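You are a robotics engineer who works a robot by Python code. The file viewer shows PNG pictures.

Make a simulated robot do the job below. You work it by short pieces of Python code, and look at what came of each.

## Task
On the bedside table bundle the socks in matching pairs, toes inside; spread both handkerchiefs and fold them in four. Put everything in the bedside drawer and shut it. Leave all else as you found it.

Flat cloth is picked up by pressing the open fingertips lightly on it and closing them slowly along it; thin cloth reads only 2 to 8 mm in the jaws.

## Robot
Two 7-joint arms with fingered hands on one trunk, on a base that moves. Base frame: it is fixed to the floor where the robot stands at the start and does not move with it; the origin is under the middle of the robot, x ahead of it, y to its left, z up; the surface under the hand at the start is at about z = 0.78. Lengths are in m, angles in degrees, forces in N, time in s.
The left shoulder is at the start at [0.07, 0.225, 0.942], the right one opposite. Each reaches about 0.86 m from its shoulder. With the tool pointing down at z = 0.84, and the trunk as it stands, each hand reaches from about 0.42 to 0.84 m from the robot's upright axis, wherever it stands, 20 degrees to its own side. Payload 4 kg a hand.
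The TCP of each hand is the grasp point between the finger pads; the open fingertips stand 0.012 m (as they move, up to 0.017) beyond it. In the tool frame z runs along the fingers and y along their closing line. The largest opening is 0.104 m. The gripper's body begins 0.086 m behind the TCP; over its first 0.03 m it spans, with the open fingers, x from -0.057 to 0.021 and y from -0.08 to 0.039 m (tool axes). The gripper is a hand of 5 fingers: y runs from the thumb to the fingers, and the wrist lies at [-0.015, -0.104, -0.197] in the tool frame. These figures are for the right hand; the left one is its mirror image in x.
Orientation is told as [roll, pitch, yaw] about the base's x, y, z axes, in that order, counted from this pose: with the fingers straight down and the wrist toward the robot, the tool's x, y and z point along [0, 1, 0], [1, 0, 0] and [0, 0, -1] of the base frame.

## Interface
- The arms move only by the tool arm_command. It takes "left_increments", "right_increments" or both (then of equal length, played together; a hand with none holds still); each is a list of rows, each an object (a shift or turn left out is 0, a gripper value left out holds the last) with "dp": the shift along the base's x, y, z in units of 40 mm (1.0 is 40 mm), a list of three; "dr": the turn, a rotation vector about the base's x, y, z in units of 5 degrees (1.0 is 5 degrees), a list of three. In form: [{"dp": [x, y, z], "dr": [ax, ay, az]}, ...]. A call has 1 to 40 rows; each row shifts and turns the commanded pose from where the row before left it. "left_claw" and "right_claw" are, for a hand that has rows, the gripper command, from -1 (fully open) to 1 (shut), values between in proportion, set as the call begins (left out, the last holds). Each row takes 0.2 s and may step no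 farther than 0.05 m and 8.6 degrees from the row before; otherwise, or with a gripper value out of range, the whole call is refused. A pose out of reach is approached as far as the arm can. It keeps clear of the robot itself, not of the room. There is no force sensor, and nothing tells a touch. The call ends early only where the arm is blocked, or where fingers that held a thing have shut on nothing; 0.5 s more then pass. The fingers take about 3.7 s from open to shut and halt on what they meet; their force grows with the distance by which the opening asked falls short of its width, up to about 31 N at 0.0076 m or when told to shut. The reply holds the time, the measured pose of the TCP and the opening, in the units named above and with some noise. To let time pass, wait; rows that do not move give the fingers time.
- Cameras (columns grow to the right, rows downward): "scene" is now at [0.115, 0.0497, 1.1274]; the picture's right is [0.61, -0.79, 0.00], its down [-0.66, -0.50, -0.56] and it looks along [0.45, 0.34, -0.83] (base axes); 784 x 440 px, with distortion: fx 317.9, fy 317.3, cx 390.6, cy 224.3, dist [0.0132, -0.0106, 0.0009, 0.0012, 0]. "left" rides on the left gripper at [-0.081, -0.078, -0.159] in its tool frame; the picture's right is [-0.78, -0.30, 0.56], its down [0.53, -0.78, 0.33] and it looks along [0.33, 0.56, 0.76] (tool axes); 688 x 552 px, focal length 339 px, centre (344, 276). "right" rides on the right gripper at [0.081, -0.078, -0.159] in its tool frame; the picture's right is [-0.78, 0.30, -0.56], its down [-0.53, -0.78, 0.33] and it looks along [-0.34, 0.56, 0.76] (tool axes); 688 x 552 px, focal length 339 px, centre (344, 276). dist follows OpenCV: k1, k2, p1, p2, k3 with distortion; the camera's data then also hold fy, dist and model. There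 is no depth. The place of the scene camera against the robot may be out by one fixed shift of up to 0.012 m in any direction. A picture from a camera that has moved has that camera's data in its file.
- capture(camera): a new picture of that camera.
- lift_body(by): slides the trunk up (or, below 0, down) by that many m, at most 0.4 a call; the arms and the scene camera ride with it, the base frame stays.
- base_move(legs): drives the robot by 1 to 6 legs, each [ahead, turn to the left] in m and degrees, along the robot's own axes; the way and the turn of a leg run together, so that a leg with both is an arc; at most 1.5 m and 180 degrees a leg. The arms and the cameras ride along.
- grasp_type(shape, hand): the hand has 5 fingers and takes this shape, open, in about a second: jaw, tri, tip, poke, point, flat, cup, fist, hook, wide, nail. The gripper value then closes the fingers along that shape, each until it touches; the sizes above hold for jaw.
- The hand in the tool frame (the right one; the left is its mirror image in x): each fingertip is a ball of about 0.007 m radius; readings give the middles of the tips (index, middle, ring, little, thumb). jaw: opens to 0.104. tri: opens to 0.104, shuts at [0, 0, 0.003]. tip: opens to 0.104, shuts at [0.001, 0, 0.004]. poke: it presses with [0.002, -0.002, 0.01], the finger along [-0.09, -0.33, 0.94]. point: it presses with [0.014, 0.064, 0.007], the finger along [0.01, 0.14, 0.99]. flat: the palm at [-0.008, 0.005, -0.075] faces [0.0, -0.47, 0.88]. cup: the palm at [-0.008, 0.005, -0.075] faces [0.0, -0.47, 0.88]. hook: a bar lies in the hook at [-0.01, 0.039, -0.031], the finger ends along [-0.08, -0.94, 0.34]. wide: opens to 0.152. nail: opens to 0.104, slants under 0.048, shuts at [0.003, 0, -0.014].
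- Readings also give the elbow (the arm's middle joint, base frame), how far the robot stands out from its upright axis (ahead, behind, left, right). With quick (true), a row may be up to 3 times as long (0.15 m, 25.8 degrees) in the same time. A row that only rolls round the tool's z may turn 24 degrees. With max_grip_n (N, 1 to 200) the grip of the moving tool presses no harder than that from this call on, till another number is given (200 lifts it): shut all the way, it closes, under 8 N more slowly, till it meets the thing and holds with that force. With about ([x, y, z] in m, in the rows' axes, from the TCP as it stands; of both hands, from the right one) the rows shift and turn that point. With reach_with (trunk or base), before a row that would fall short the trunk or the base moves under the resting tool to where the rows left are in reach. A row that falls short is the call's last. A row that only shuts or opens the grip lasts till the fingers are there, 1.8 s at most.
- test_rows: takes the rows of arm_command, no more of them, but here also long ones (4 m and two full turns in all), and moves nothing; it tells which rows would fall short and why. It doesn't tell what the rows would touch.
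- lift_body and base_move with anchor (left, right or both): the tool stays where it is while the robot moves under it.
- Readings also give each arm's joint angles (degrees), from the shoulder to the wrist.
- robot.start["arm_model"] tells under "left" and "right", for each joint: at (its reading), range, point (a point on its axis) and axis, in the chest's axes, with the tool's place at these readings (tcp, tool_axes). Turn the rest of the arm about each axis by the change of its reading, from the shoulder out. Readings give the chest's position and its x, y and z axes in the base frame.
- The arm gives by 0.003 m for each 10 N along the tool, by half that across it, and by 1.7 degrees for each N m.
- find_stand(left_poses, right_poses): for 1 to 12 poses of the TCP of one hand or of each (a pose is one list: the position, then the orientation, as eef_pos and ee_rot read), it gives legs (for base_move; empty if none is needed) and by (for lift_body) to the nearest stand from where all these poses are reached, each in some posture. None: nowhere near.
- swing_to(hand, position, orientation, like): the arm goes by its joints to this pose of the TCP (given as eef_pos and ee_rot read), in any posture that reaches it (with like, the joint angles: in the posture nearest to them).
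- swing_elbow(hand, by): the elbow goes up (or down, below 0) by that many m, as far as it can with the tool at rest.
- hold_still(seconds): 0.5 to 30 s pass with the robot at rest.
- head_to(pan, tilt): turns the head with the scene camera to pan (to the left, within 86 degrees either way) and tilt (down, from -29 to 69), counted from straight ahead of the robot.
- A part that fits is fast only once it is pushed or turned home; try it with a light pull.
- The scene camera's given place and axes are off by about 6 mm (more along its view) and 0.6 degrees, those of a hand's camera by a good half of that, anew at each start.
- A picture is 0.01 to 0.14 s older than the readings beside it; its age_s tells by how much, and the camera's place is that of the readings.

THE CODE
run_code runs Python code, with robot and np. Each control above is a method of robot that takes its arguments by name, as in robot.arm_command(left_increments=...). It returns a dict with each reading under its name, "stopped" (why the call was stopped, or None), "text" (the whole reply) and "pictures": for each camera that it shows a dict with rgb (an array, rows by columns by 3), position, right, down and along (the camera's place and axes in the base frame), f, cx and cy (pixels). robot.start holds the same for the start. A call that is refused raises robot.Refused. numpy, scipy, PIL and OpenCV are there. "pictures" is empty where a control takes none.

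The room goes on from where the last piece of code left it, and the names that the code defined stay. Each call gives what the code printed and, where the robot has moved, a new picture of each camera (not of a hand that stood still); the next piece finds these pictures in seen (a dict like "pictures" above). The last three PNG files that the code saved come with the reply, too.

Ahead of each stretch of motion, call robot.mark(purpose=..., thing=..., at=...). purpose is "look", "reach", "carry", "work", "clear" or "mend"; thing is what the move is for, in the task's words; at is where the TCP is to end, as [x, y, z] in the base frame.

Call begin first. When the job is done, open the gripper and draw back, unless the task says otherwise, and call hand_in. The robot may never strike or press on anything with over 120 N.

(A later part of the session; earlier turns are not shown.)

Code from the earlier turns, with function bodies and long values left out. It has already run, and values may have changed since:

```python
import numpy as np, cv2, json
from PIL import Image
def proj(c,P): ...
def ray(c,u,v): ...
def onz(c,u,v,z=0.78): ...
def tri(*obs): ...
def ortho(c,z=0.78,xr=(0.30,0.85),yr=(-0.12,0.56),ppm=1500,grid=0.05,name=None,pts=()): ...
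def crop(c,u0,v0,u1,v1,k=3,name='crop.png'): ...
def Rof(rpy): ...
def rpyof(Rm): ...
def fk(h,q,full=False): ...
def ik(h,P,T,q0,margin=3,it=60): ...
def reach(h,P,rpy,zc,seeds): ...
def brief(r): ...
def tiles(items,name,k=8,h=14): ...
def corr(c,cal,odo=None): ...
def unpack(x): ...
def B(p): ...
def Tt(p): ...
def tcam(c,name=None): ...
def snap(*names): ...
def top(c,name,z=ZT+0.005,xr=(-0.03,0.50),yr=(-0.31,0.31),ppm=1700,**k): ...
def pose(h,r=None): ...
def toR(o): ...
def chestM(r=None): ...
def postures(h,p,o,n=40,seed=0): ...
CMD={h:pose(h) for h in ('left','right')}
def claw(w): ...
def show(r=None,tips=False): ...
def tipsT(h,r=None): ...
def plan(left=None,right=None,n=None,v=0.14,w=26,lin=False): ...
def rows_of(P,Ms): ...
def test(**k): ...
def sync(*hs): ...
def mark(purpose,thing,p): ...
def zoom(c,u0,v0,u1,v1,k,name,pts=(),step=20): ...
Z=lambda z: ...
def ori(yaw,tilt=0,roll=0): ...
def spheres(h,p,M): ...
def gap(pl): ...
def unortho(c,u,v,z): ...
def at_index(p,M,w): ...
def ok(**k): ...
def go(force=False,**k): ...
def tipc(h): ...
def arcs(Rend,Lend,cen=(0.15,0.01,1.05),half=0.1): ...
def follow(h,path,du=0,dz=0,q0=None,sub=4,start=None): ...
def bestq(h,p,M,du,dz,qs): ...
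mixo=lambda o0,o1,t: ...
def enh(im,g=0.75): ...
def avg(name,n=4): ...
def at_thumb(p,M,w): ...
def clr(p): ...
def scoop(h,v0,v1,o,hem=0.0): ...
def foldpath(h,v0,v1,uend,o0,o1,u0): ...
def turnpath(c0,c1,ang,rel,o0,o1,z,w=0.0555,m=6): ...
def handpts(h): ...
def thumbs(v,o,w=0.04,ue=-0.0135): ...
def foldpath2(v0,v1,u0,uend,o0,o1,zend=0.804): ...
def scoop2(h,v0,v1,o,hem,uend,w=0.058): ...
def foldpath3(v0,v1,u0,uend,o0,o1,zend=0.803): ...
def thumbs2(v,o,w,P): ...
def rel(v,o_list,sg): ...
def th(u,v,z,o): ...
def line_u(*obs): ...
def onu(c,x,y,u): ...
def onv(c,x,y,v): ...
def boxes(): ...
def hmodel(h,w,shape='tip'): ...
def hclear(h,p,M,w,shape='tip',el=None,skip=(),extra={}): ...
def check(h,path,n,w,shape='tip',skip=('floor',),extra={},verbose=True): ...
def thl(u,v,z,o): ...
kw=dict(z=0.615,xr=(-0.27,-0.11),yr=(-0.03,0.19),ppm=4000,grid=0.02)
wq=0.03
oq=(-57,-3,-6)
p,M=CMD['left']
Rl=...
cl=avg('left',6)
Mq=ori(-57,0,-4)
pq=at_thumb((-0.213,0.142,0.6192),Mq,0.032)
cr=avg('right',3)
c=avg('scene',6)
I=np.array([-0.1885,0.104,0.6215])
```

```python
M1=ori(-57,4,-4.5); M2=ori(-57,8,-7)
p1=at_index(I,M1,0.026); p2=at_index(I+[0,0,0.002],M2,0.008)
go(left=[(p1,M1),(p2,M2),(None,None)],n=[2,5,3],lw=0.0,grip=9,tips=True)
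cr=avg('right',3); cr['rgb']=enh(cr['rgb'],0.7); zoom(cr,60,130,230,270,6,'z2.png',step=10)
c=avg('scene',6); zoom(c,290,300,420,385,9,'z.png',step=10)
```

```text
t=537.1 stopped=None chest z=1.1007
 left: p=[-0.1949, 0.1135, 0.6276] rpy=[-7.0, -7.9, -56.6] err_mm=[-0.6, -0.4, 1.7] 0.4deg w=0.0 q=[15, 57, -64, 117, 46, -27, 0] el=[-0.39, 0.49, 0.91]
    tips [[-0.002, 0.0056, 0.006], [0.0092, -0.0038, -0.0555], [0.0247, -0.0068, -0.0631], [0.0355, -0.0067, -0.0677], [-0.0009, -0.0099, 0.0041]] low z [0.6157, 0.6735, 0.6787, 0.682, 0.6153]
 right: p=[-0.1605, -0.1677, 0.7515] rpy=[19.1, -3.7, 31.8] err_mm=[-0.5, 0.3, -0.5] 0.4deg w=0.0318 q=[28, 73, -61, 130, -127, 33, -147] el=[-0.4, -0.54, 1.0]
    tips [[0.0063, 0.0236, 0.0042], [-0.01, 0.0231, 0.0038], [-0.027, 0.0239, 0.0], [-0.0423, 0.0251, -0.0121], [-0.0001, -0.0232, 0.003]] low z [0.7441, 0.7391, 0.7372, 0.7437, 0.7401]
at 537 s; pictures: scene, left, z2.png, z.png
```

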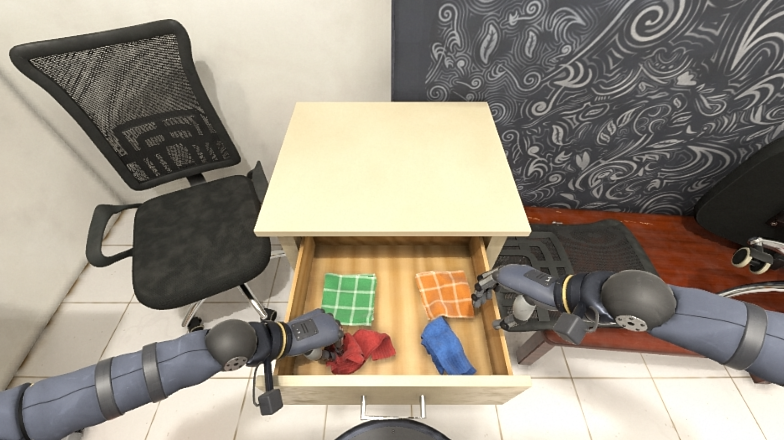

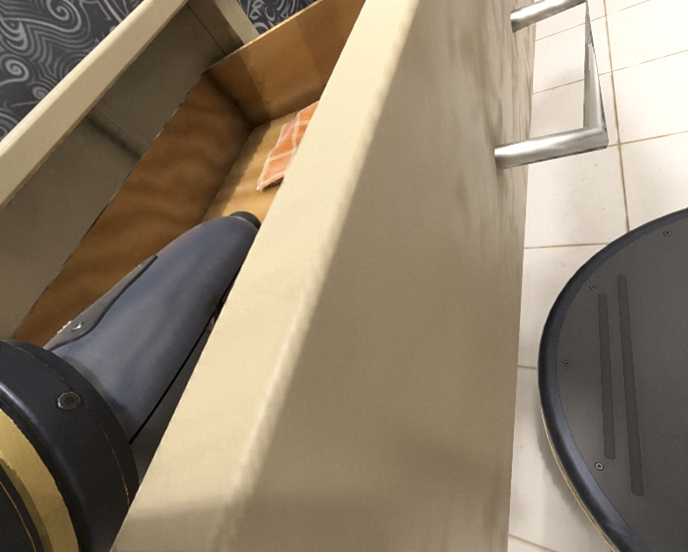

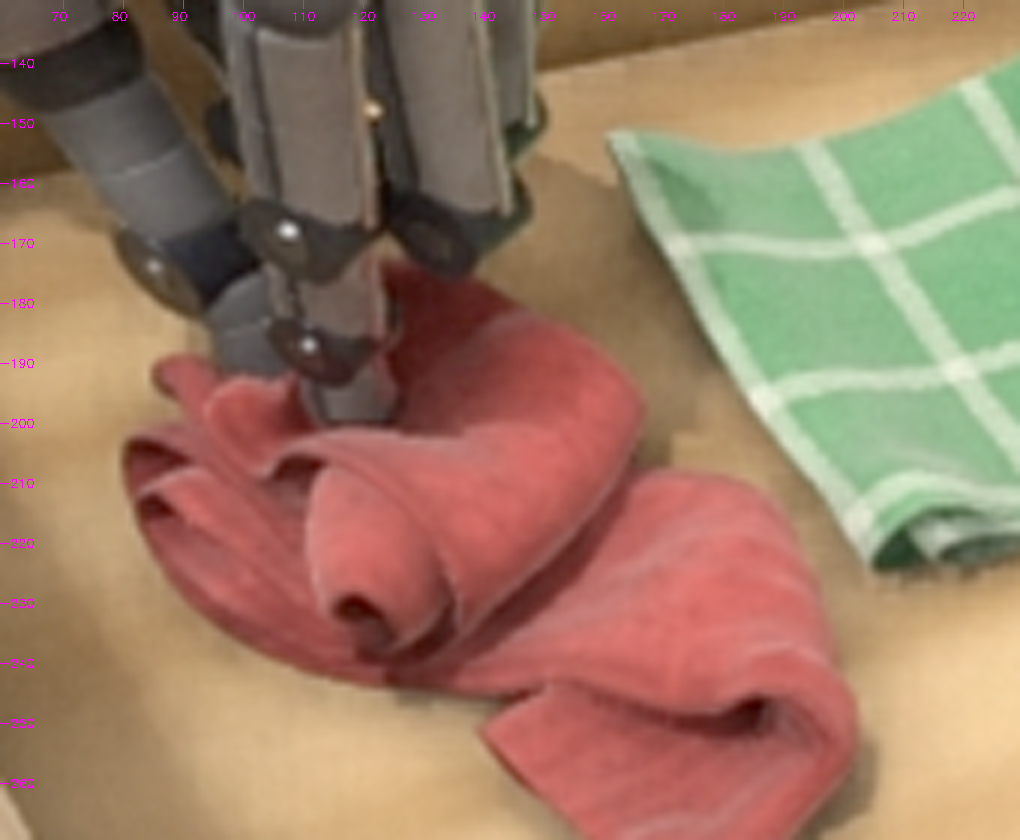

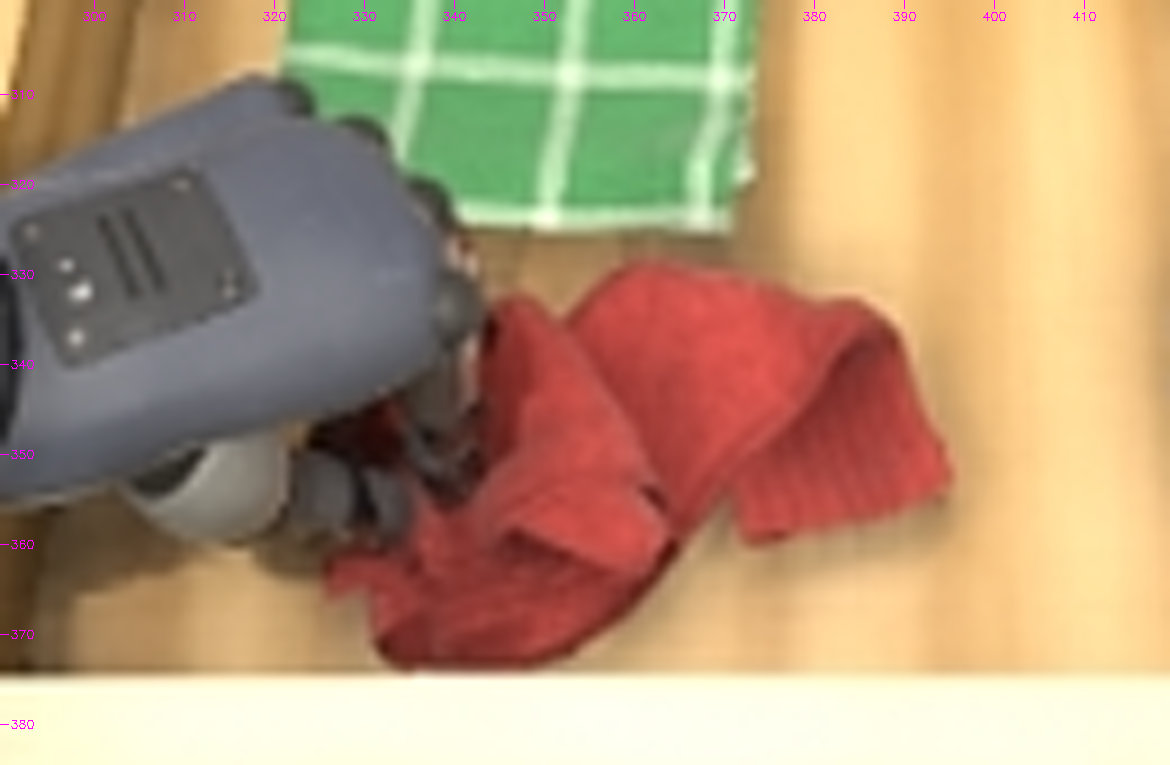

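```python
p,M=CMD['left']; Mr_=ori(-57,-2,-6)
Rl=[(p-0.008*M[:,1]+[0,0,0.008],ori(-57,2,-6)),(p-0.012*M[:,1]+[0,0,0.012],Mr_),(p-0.008*M[:,1]+[0,0,0.045],Mr_)]
ol=(-66,0,-10); Ml=ori(*ol)
Rl.append(((-0.166,0.018,0.675),Ml))
print(check('left',Rl,[3,4,3,6],0.035,verbose=False),ok(left=Rl,n=[3,4,3,6]))
try: go(left=Rl,n=[3,4,3,6],lw=0.04,grip=200,tips=True)
except RuntimeError as e: print(e)
cl=avg('left',6); cr=avg('right',6); c=avg('scene',6)
for x in (cl,cr): x['rgb']=enh(x['rgb'],0.7)
zoom(cl,260,270,480,540,4,'z.png',step=20); zoom(cr,60,150,230,290,7,'z2.png',step=10)
top(cl,'t.png',**kw); print(cl['position'])
```

```text
((0.006, 'then', 'wl'), True) (True, 'every row is in reach', np.float64(0.103))
t=540.7 stopped=None chest z=1.1013
 left: p=[-0.1661, 0.0172, 0.6755] rpy=[-10.1, 0.3, -65.9] err_mm=[-0.1, -0.8, 0.5] 0.3deg w=0.0423 q=[32, 38, -66, 114, 54, -55, 0] el=[-0.3, 0.41, 0.87]
    tips [[0.0004, 0.027, 0.0038], [0.0092, -0.0046, -0.0467], [0.0252, -0.0076, -0.0557], [0.0373, -0.009, -0.0621], [0.0, -0.0278, 0.003]] low z [0.6645, 0.7129, 0.719, 0.7231, 0.6657]
 right: p=[-0.1603, -0.1678, 0.7513] rpy=[19.1, -3.7, 31.8] err_mm=[-0.3, 0.2, -0.7] 0.4deg w=0.0318 q=[28, 73, -61, 130, -127, 33, -147] el=[-0.4, -0.54, 1.0]
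    tips [[0.0063, 0.0236, 0.0042], [-0.01, 0.0231, 0.0038], [-0.027, 0.0239, 0.0], [-0.0423, 0.0251, -0.0121], [-0.0001, -0.0232, 0.003]] low z [0.7439, 0.7389, 0.737, 0.7435, 0.7399]
[-0.24833141  0.06749939  0.84803615]
at 541 s; pictures: scene, left, z.png, z2.png, t.png
```

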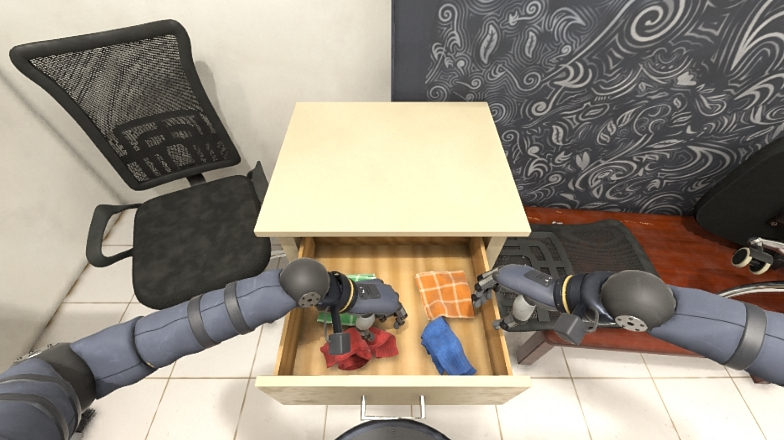

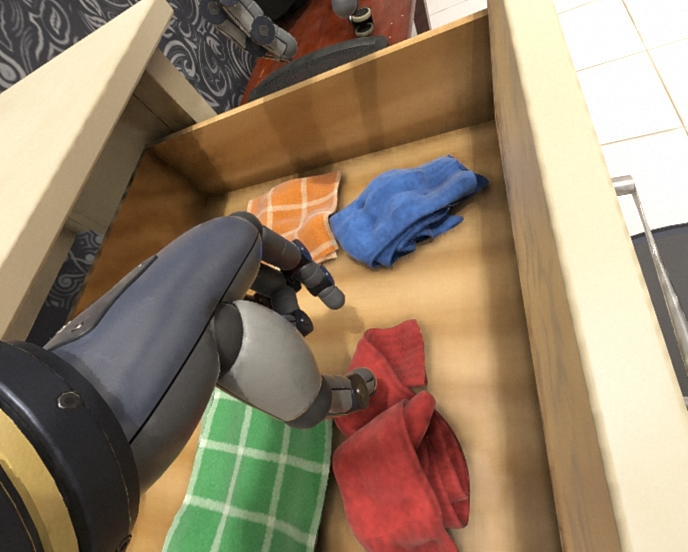

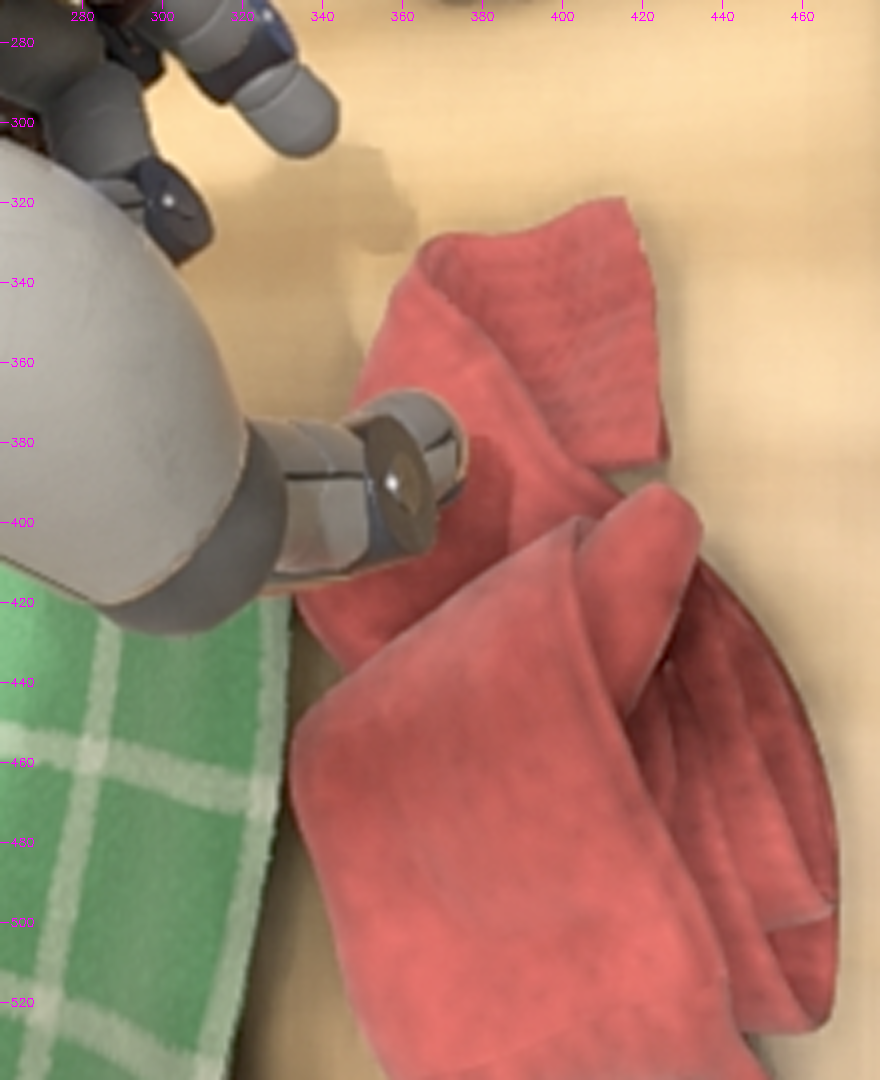

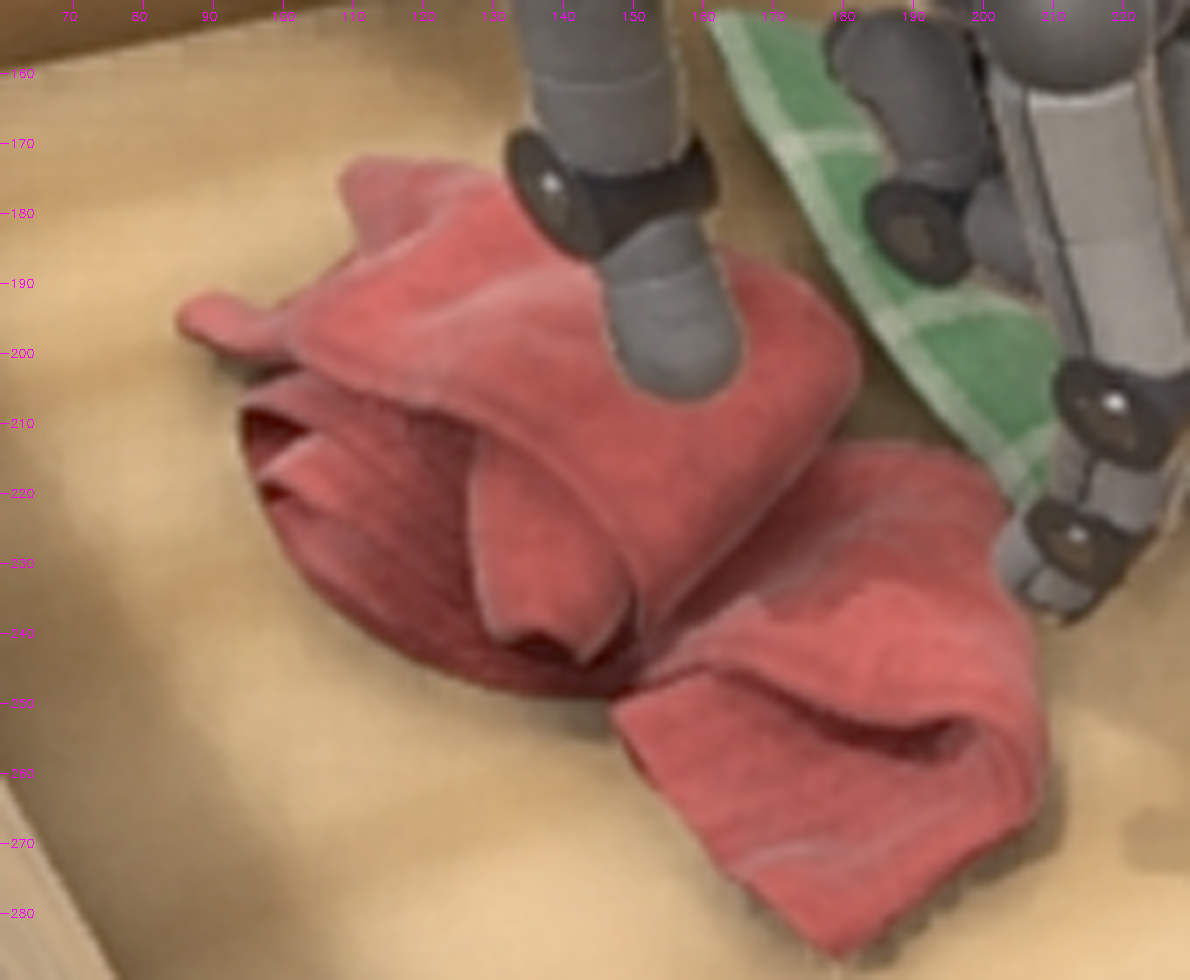

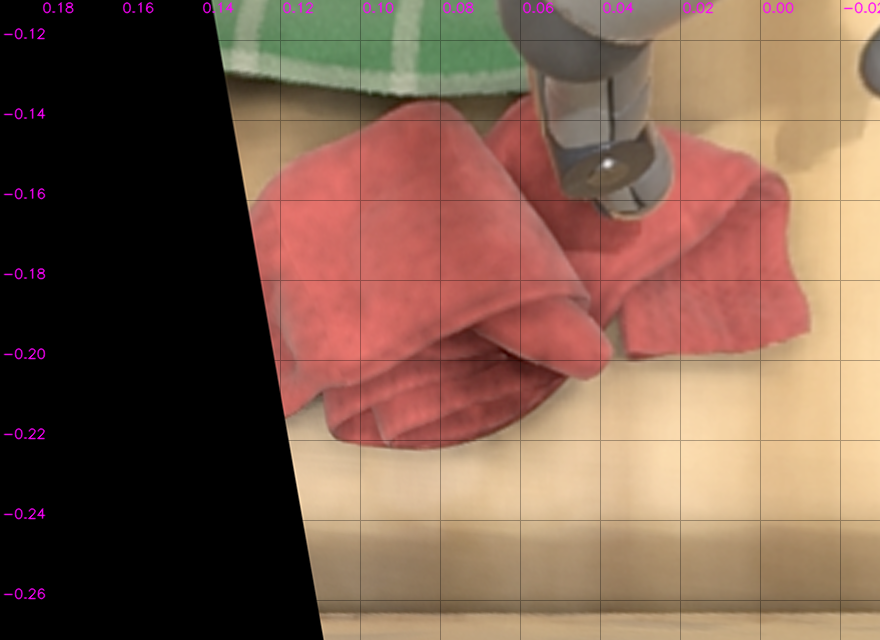

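```python
import inspect
cs,cl,cr=avg('scene'),avg('left'),avg('right')
show(tips=True)
Image.fromarray(enh(cs['rgb'])).resize((1568,880),Image.BICUBIC).save('s.png')
Image.fromarray(enh(cl['rgb'])).resize((1376,1104),Image.BICUBIC).save('l.png')
Image.fromarray(enh(cr['rgb'])).resize((1376,1104),Image.BICUBIC).save('r.png')
```

```text
t=540.7 stopped=None chest z=1.1013
 left: p=[-0.1661, 0.0172, 0.6755] rpy=[-10.1, 0.3, -65.9] err_mm=[-0.1, -0.8, 0.5] 0.3deg w=0.0423 q=[32, 38, -66, 114, 54, -55, 0] el=[-0.3, 0.41, 0.87]
    tips [[0.0004, 0.027, 0.0038], [0.0092, -0.0046, -0.0467], [0.0252, -0.0076, -0.0557], [0.0373, -0.009, -0.0621], [0.0, -0.0278, 0.003]] low z [0.6645, 0.7129, 0.719, 0.7231, 0.6657]
 right: p=[-0.1603, -0.1678, 0.7513] rpy=[19.1, -3.7, 31.8] err_mm=[-0.3, 0.2, -0.7] 0.4deg w=0.0318 q=[28, 73, -61, 130, -127, 33, -147] el=[-0.4, -0.54, 1.0]
    tips [[0.0063, 0.0236, 0.0042], [-0.01, 0.0231, 0.0038], [-0.027, 0.0239, 0.0], [-0.0423, 0.0251, -0.0121], [-0.0001, -0.0232, 0.003]] low z [0.7439, 0.7389, 0.737, 0.7435, 0.7399]
at 541 s; pictures: s.png, l.png, r.png
```

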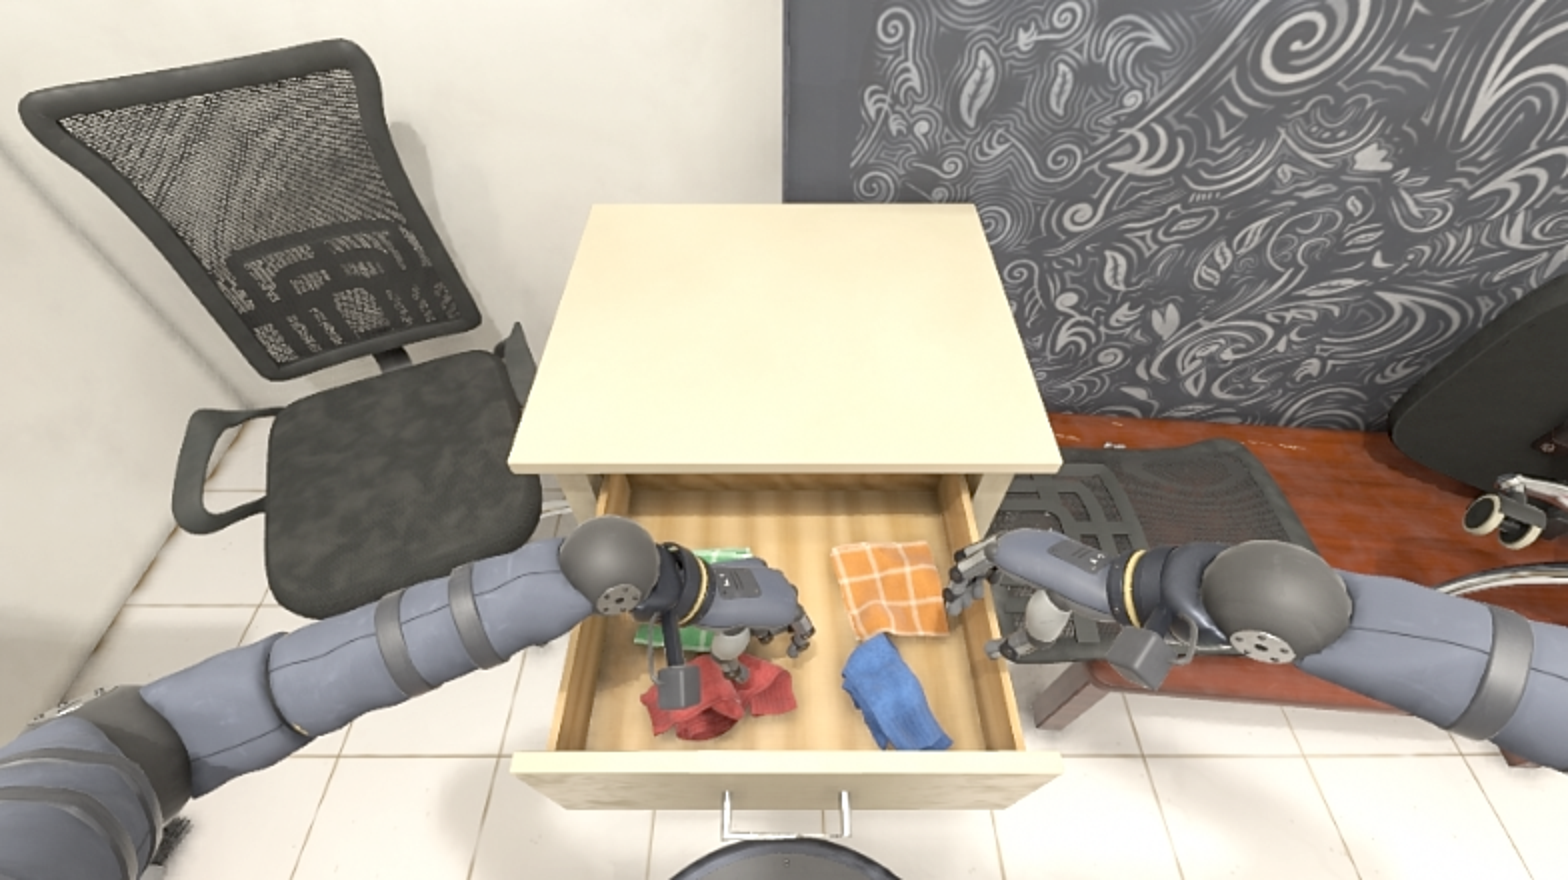

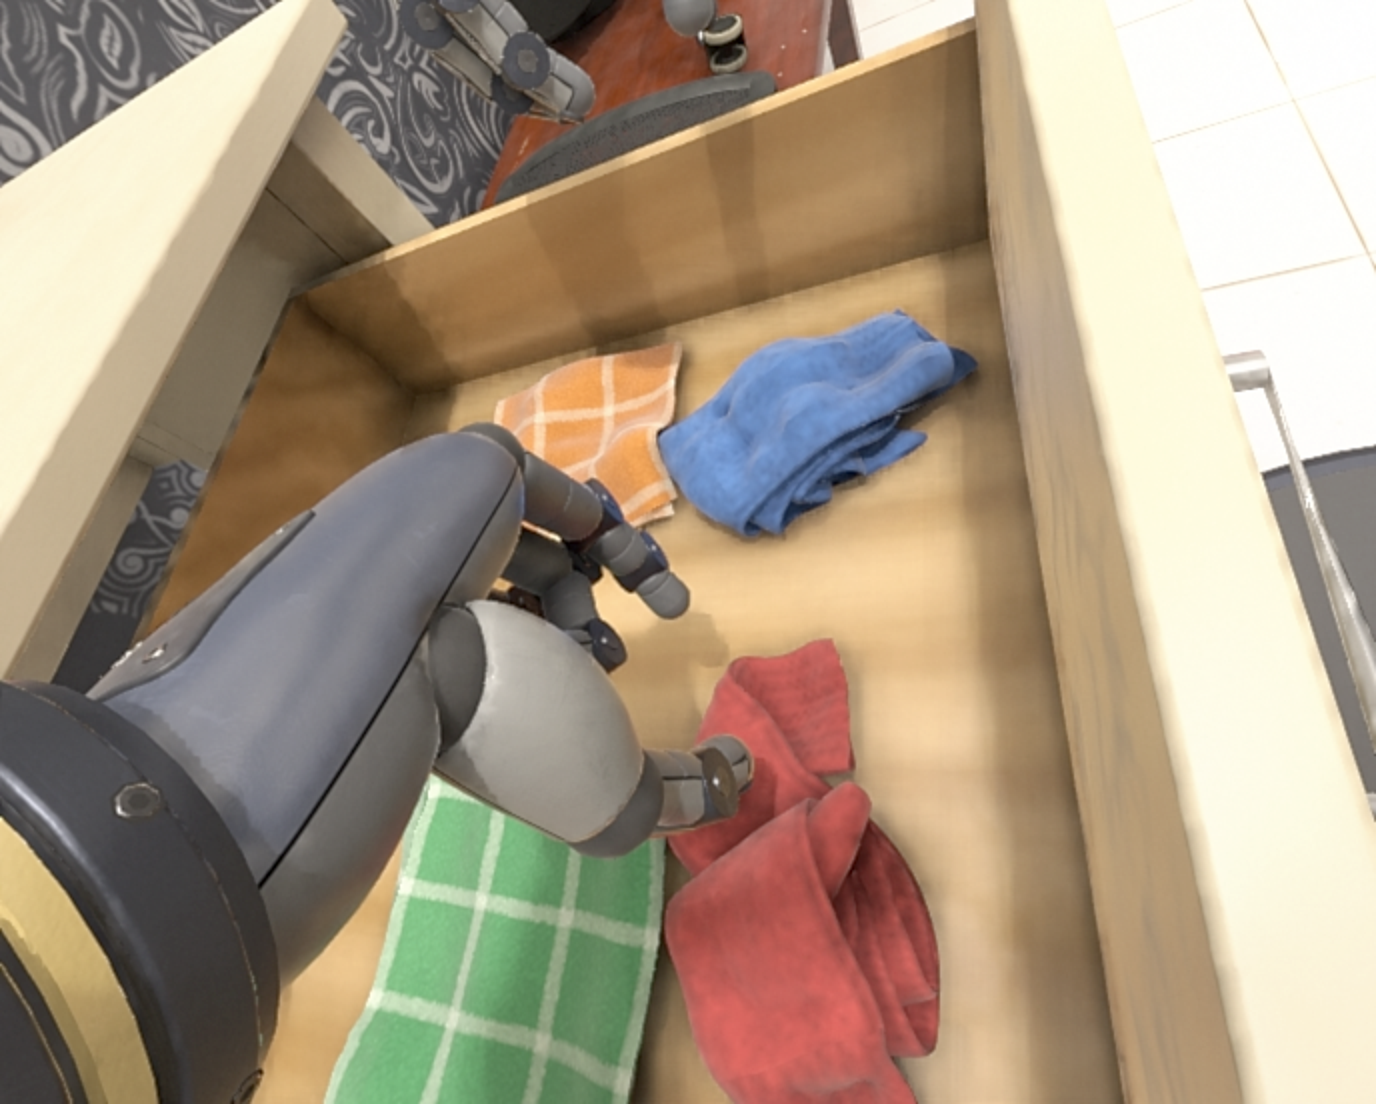

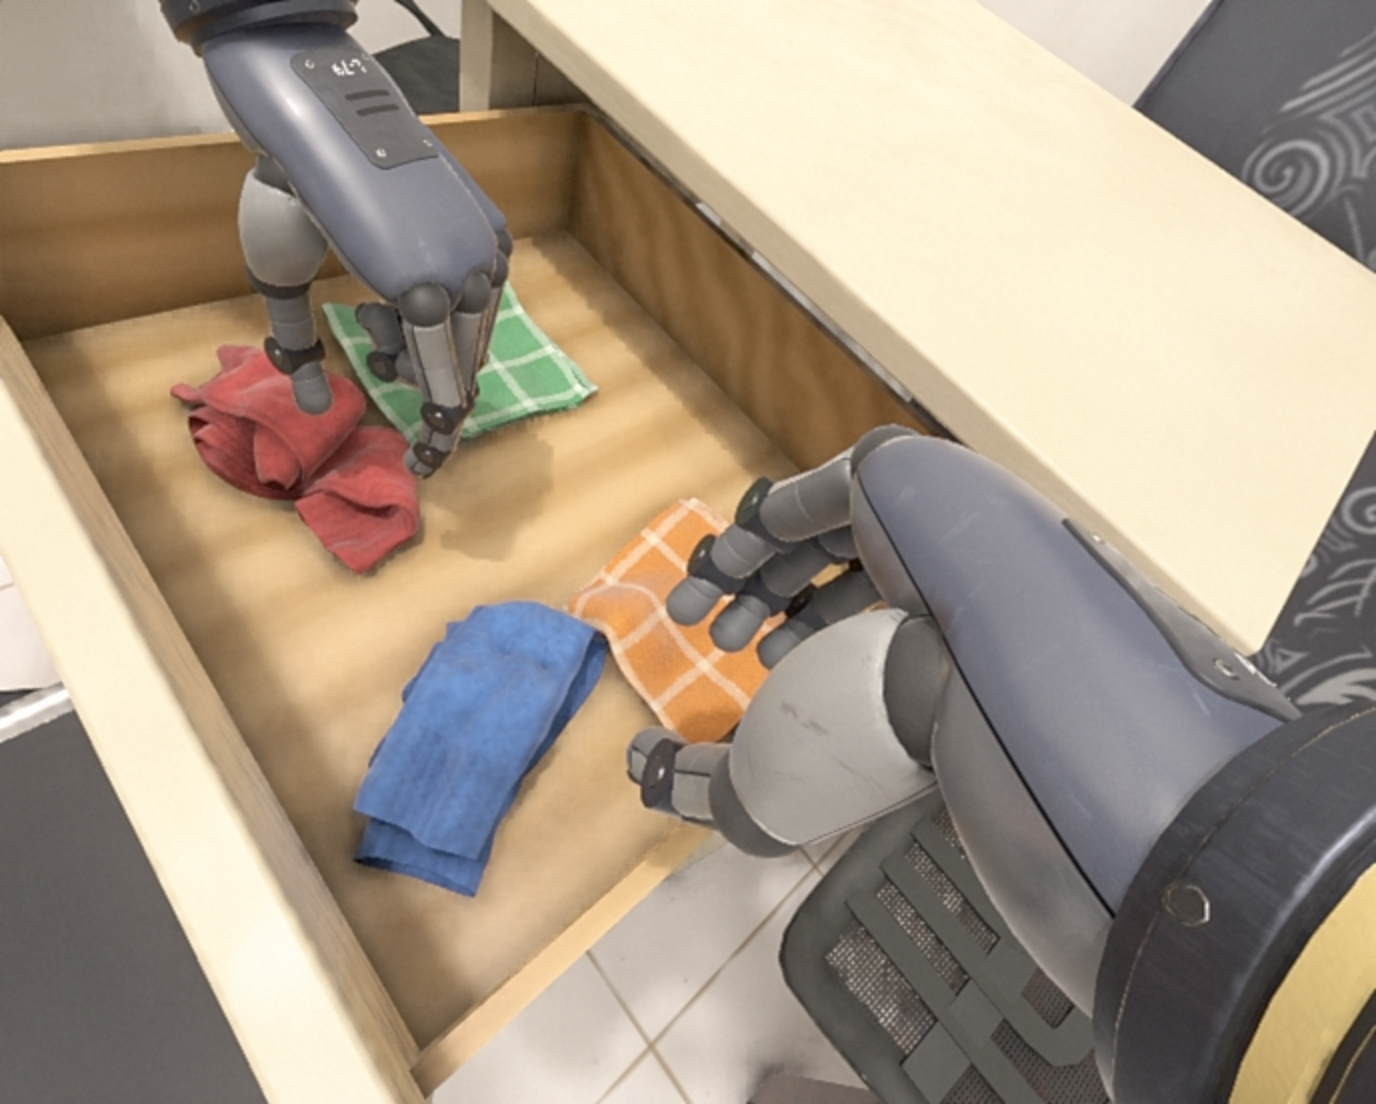

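```python
for c in (cs,cl,cr): c['rgb']=enh(c['rgb'],0.7)
pts=[(-0.165,0.028,0.615),(-0.153,-0.015,0.608),(-0.157,0,0.625),(-0.19,-0.012,0.61),(-0.2,0.034,0.61),(-0.18,0.09,0.635)]
pts=[np.array(p) for p in pts]
zoom(cr,70,150,240,300,7,'r.png',pts)
zoom(cl,310,300,500,552,5,'l.png',pts)
a=top(cs,None,**kw); b=top(cl,None,**kw); c=top(cr,None,**kw)
Image.fromarray(np.vstack([a,b])).save('t.png')
```

```text
at 541 s; pictures: r.png, l.png, t.png
```

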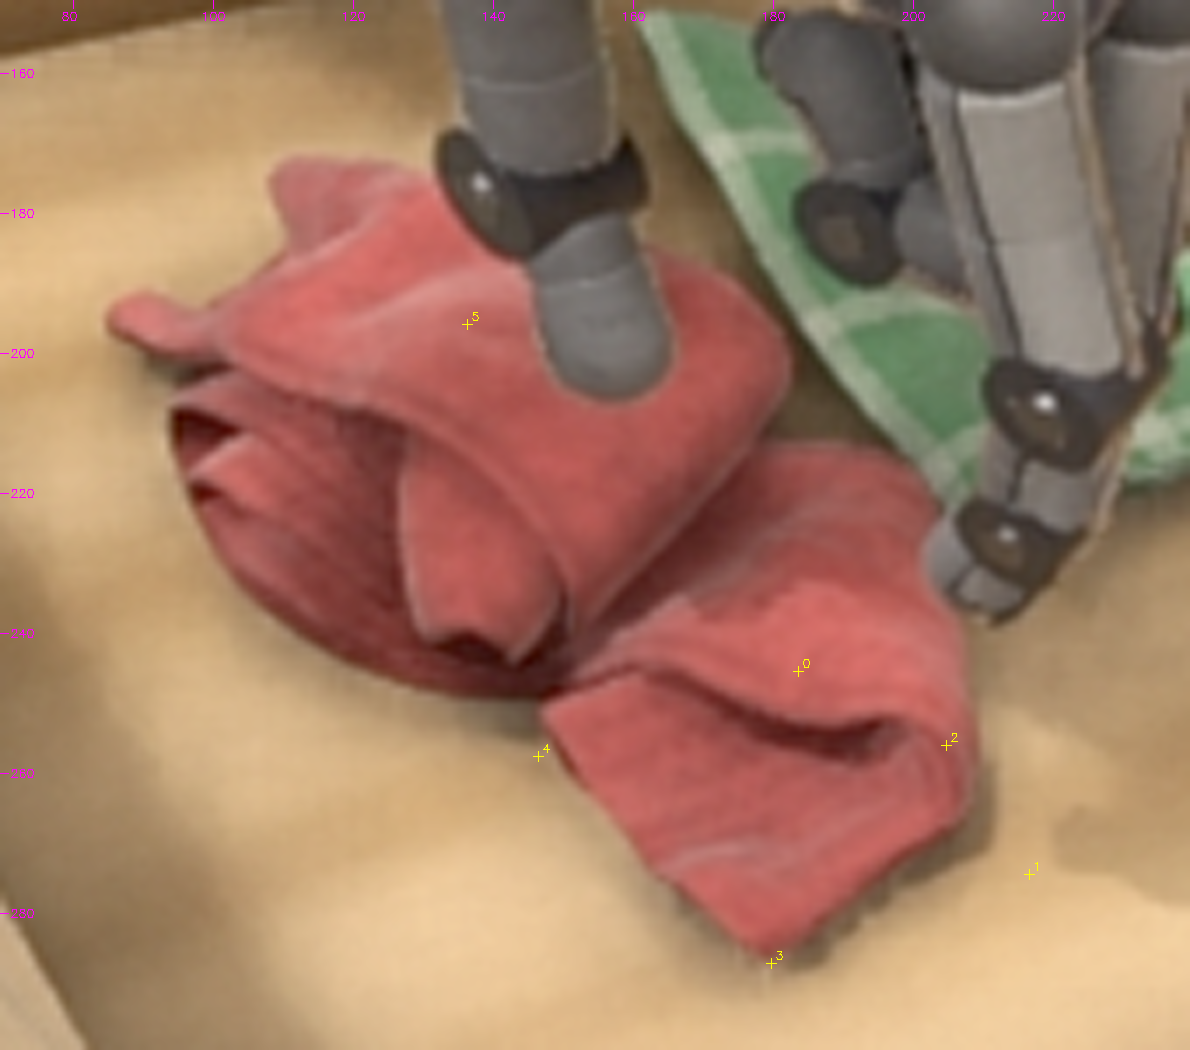

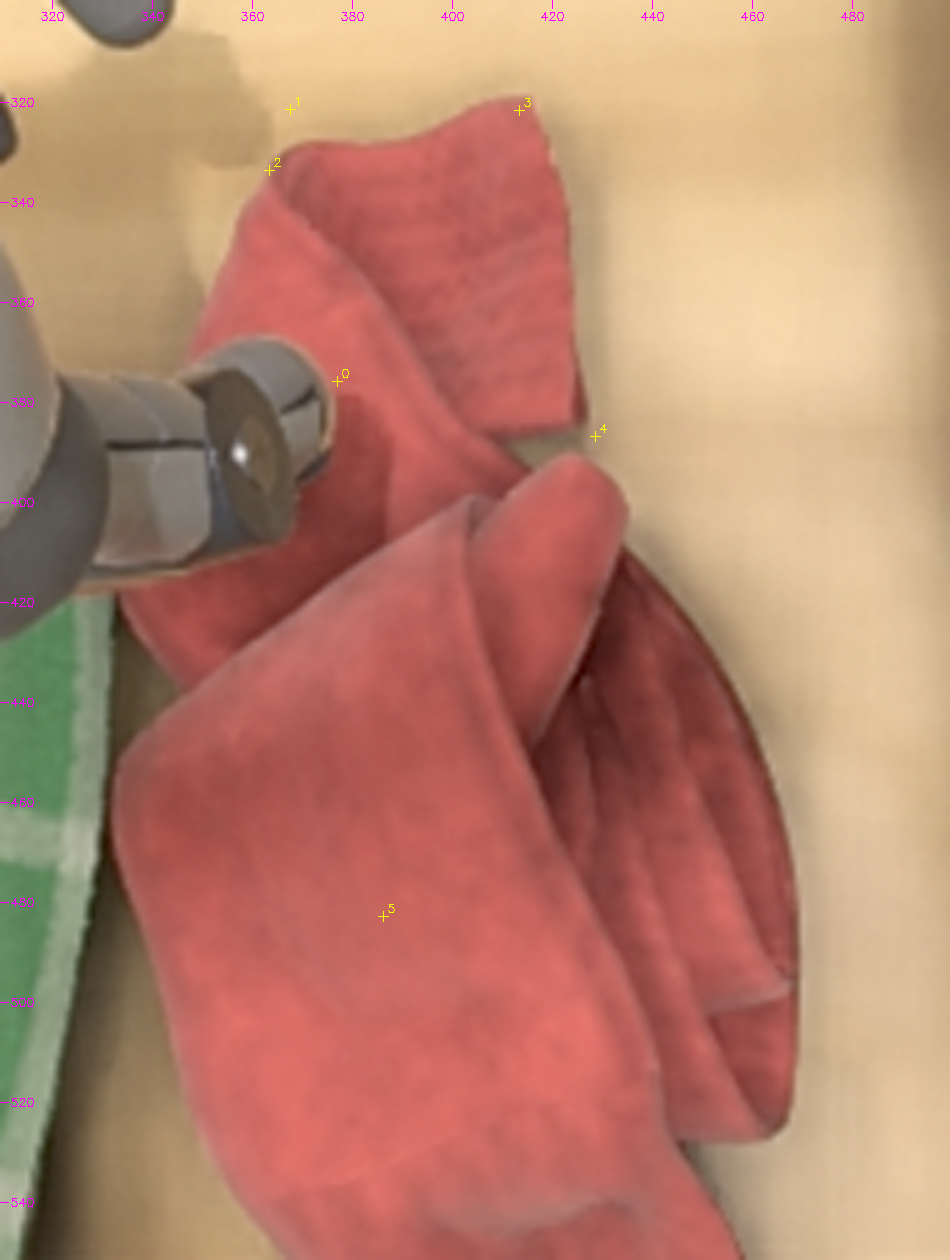

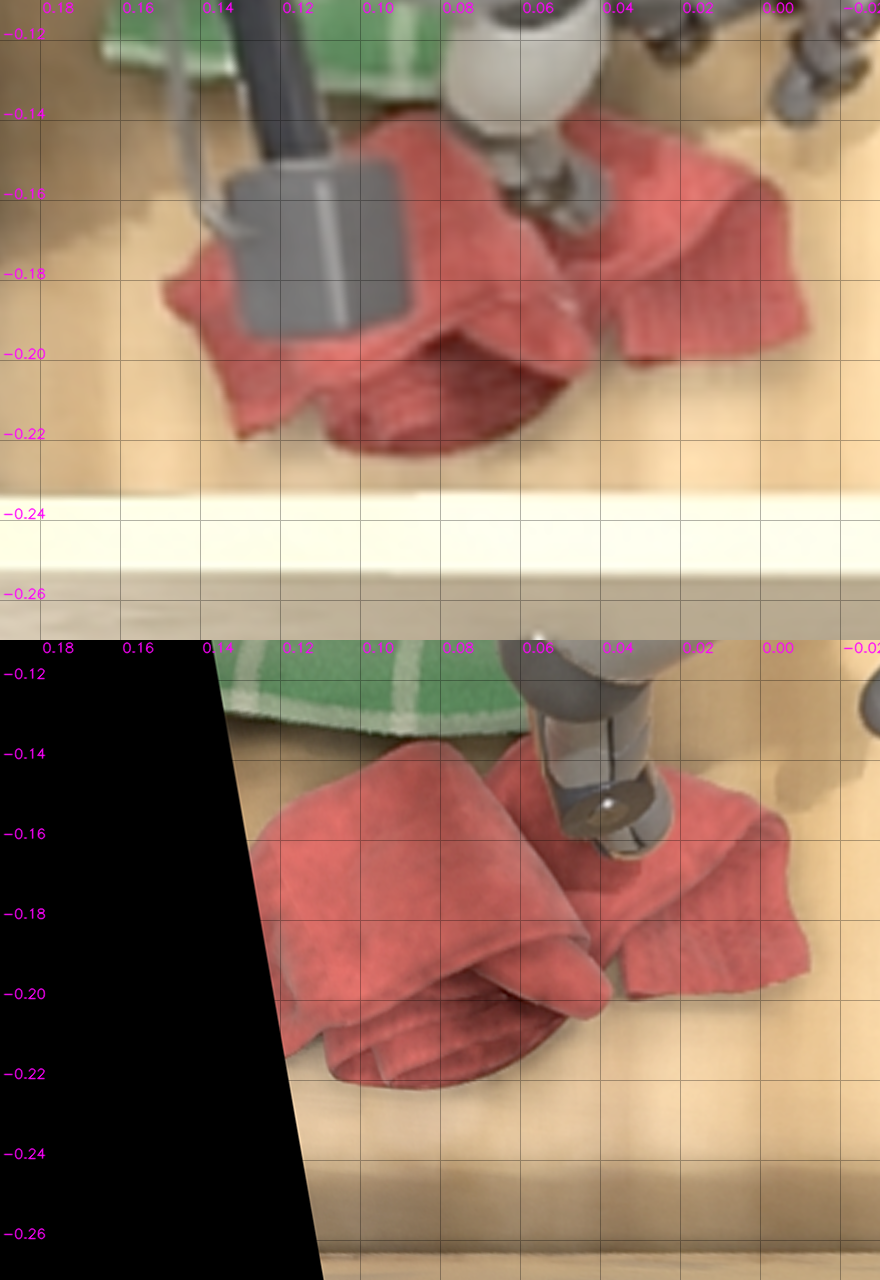

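```python
w=0.042
for yaw,tilt,roll in [(-35,-15,-8),(-45,-15,-8),(-50,-20,-8),(-35,-20,-5),(-25,-20,-5),(-45,-15,0)]:
    M=ori(yaw,tilt,roll)
    a=at_index((-0.187,0.001,0.6125),M,w); b=at_index((-0.136,-0.02,0.6125),M,w)
    path=[(a+[0,0,0.02],M),(a,M),(b,M)]
    print(yaw,tilt,roll,a.round(3),check('left',path,[6,3,7],w,'tip',verbose=False),ok(left=path,n=[6,3,7]), (a+M@np.array([0,-w/2-0.008,0.003])).round(3))
```

```text
-35 -15 -8 [-0.208  0.016  0.624] ((0.021, 'then', 'panel'), True) (True, 'every row is in reach', np.float64(0.103)) [-0.232  0.033  0.628]
-45 -15 -8 [-0.205  0.02   0.624] ((0.028, 'then', 'panel'), True) (True, 'every row is in reach', np.float64(0.1)) [-0.226  0.04   0.628]
-50 -20 -8 [-0.203  0.02   0.626] ((0.035, 'cam', 'panel'), True) (True, 'every row is in reach', np.float64(0.093)) [-0.221  0.042  0.633]
-35 -20 -5 [-0.207  0.016  0.626] ((0.026, 'tip_', 'panel'), True) (True, 'every row is in reach', np.float64(0.088)) [-0.231  0.032  0.633]
-25 -20 -5 [-0.209  0.012  0.626] ((0.021, 'tip_', 'panel'), True) (True, 'every row is in reach', np.float64(0.074)) [-0.235  0.024  0.633]
-45 -15 0 [-0.205  0.019  0.624] ((0.02, 'cmc', 'panel'), True) (True, 'every row is in reach', np.float64(0.089)) [-0.226  0.04   0.628]
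at 541 s; pictures: scene
```

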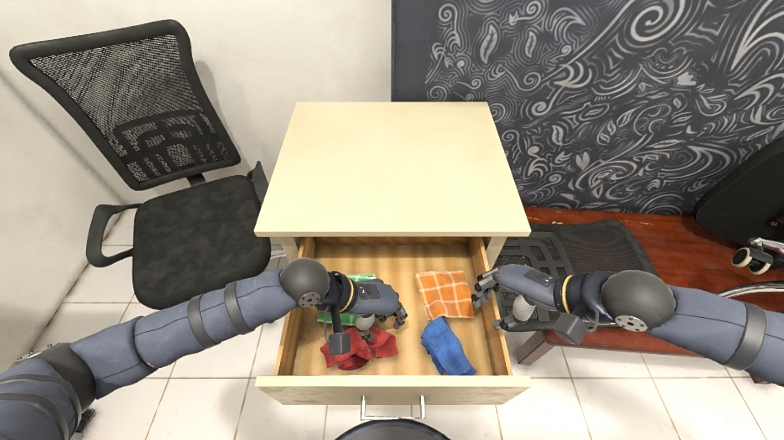

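```python
show()
w=0.042; M=ori(-35,-20,-5)
a=at_index((-0.187,0.002,0.6125),M,w)
mark('mend','red socks: loose cuff',a)
path=[(a+[0.006,-0.001,0.026],ori(-42,-16,-6)),(a,M)]
print(check('left',path,[5,4],w,'tip',verbose=False))
go(left=path,n=[5,4]); show(tips=True)
cl,cr=avg('left'),avg('right')
for c in (cl,cr): c['rgb']=enh(c['rgb'],0.7)
zoom(cr,70,150,280,330,5,'r.png',[tipsT('left')[0]])
zoom(cl,250,220,520,552,3,'l.png',[tipsT('left')[0]])
```

```text
t=540.7 stopped=None chest z=1.1013
 left: p=[-0.1661, 0.0172, 0.6755] rpy=[-10.1, 0.3, -65.9] err_mm=[-0.1, -0.8, 0.5] 0.3deg w=0.0423 q=[32, 38, -66, 114, 54, -55, 0] el=[-0.3, 0.41, 0.87]
 right: p=[-0.1603, -0.1678, 0.7513] rpy=[19.1, -3.7, 31.8] err_mm=[-0.3, 0.2, -0.7] 0.4deg w=0.0318 q=[28, 73, -61, 130, -127, 33, -147] el=[-0.4, -0.54, 1.0]
((0.026, 'tip_', 'panel'), True)
t=543.0 stopped=None chest z=1.1013
 left: p=[-0.2075, 0.0161, 0.6268] rpy=[-4.9, 20.1, -34.9] err_mm=[-0.3, -0.5, 1.0] 0.1deg w=0.042 q=[24, 26, -68, 113, 25, -81, 39] el=[-0.32, 0.35, 0.82]
 right: p=[-0.1605, -0.1677, 0.7514] rpy=[19.1, -3.7, 31.8] err_mm=[-0.5, 0.3, -0.6] 0.4deg w=0.0318 q=[28, 73, -61, 130, -127, 33, -147] el=[-0.4, -0.54, 1.0]
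t=543.0 stopped=None chest z=1.1013
 left: p=[-0.2075, 0.0161, 0.6268] rpy=[-4.9, 20.1, -34.9] err_mm=[-0.3, -0.5, 1.0] 0.1deg w=0.042 q=[24, 26, -68, 113, 25, -81, 39] el=[-0.32, 0.35, 0.82]
    tips [[0.0004, 0.027, 0.0038], [0.0092, -0.0046, -0.0467], [0.0252, -0.0076, -0.0557], [0.0373, -0.009, -0.0621], [0.0, -0.0278, 0.003]] low z [0.6069, 0.6643, 0.6725, 0.678, 0.6265]
 right: p=[-0.1605, -0.1677, 0.7514] rpy=[19.1, -3.7, 31.8] err_mm=[-0.5, 0.3, -0.6] 0.4deg w=0.0318 q=[28, 73, -61, 130, -127, 33, -147] el=[-0.4, -0.54, 1.0]
    tips [[0.0063, 0.0236, 0.0042], [-0.01, 0.0231, 0.0038], [-0.027, 0.0239, 0.0], [-0.0423, 0.0251, -0.0121], [-0.0001, -0.0232, 0.003]] low z [0.744, 0.739, 0.7371, 0.7436, 0.74]
at 543 s; pictures: scene, left, r.png, l.png
```

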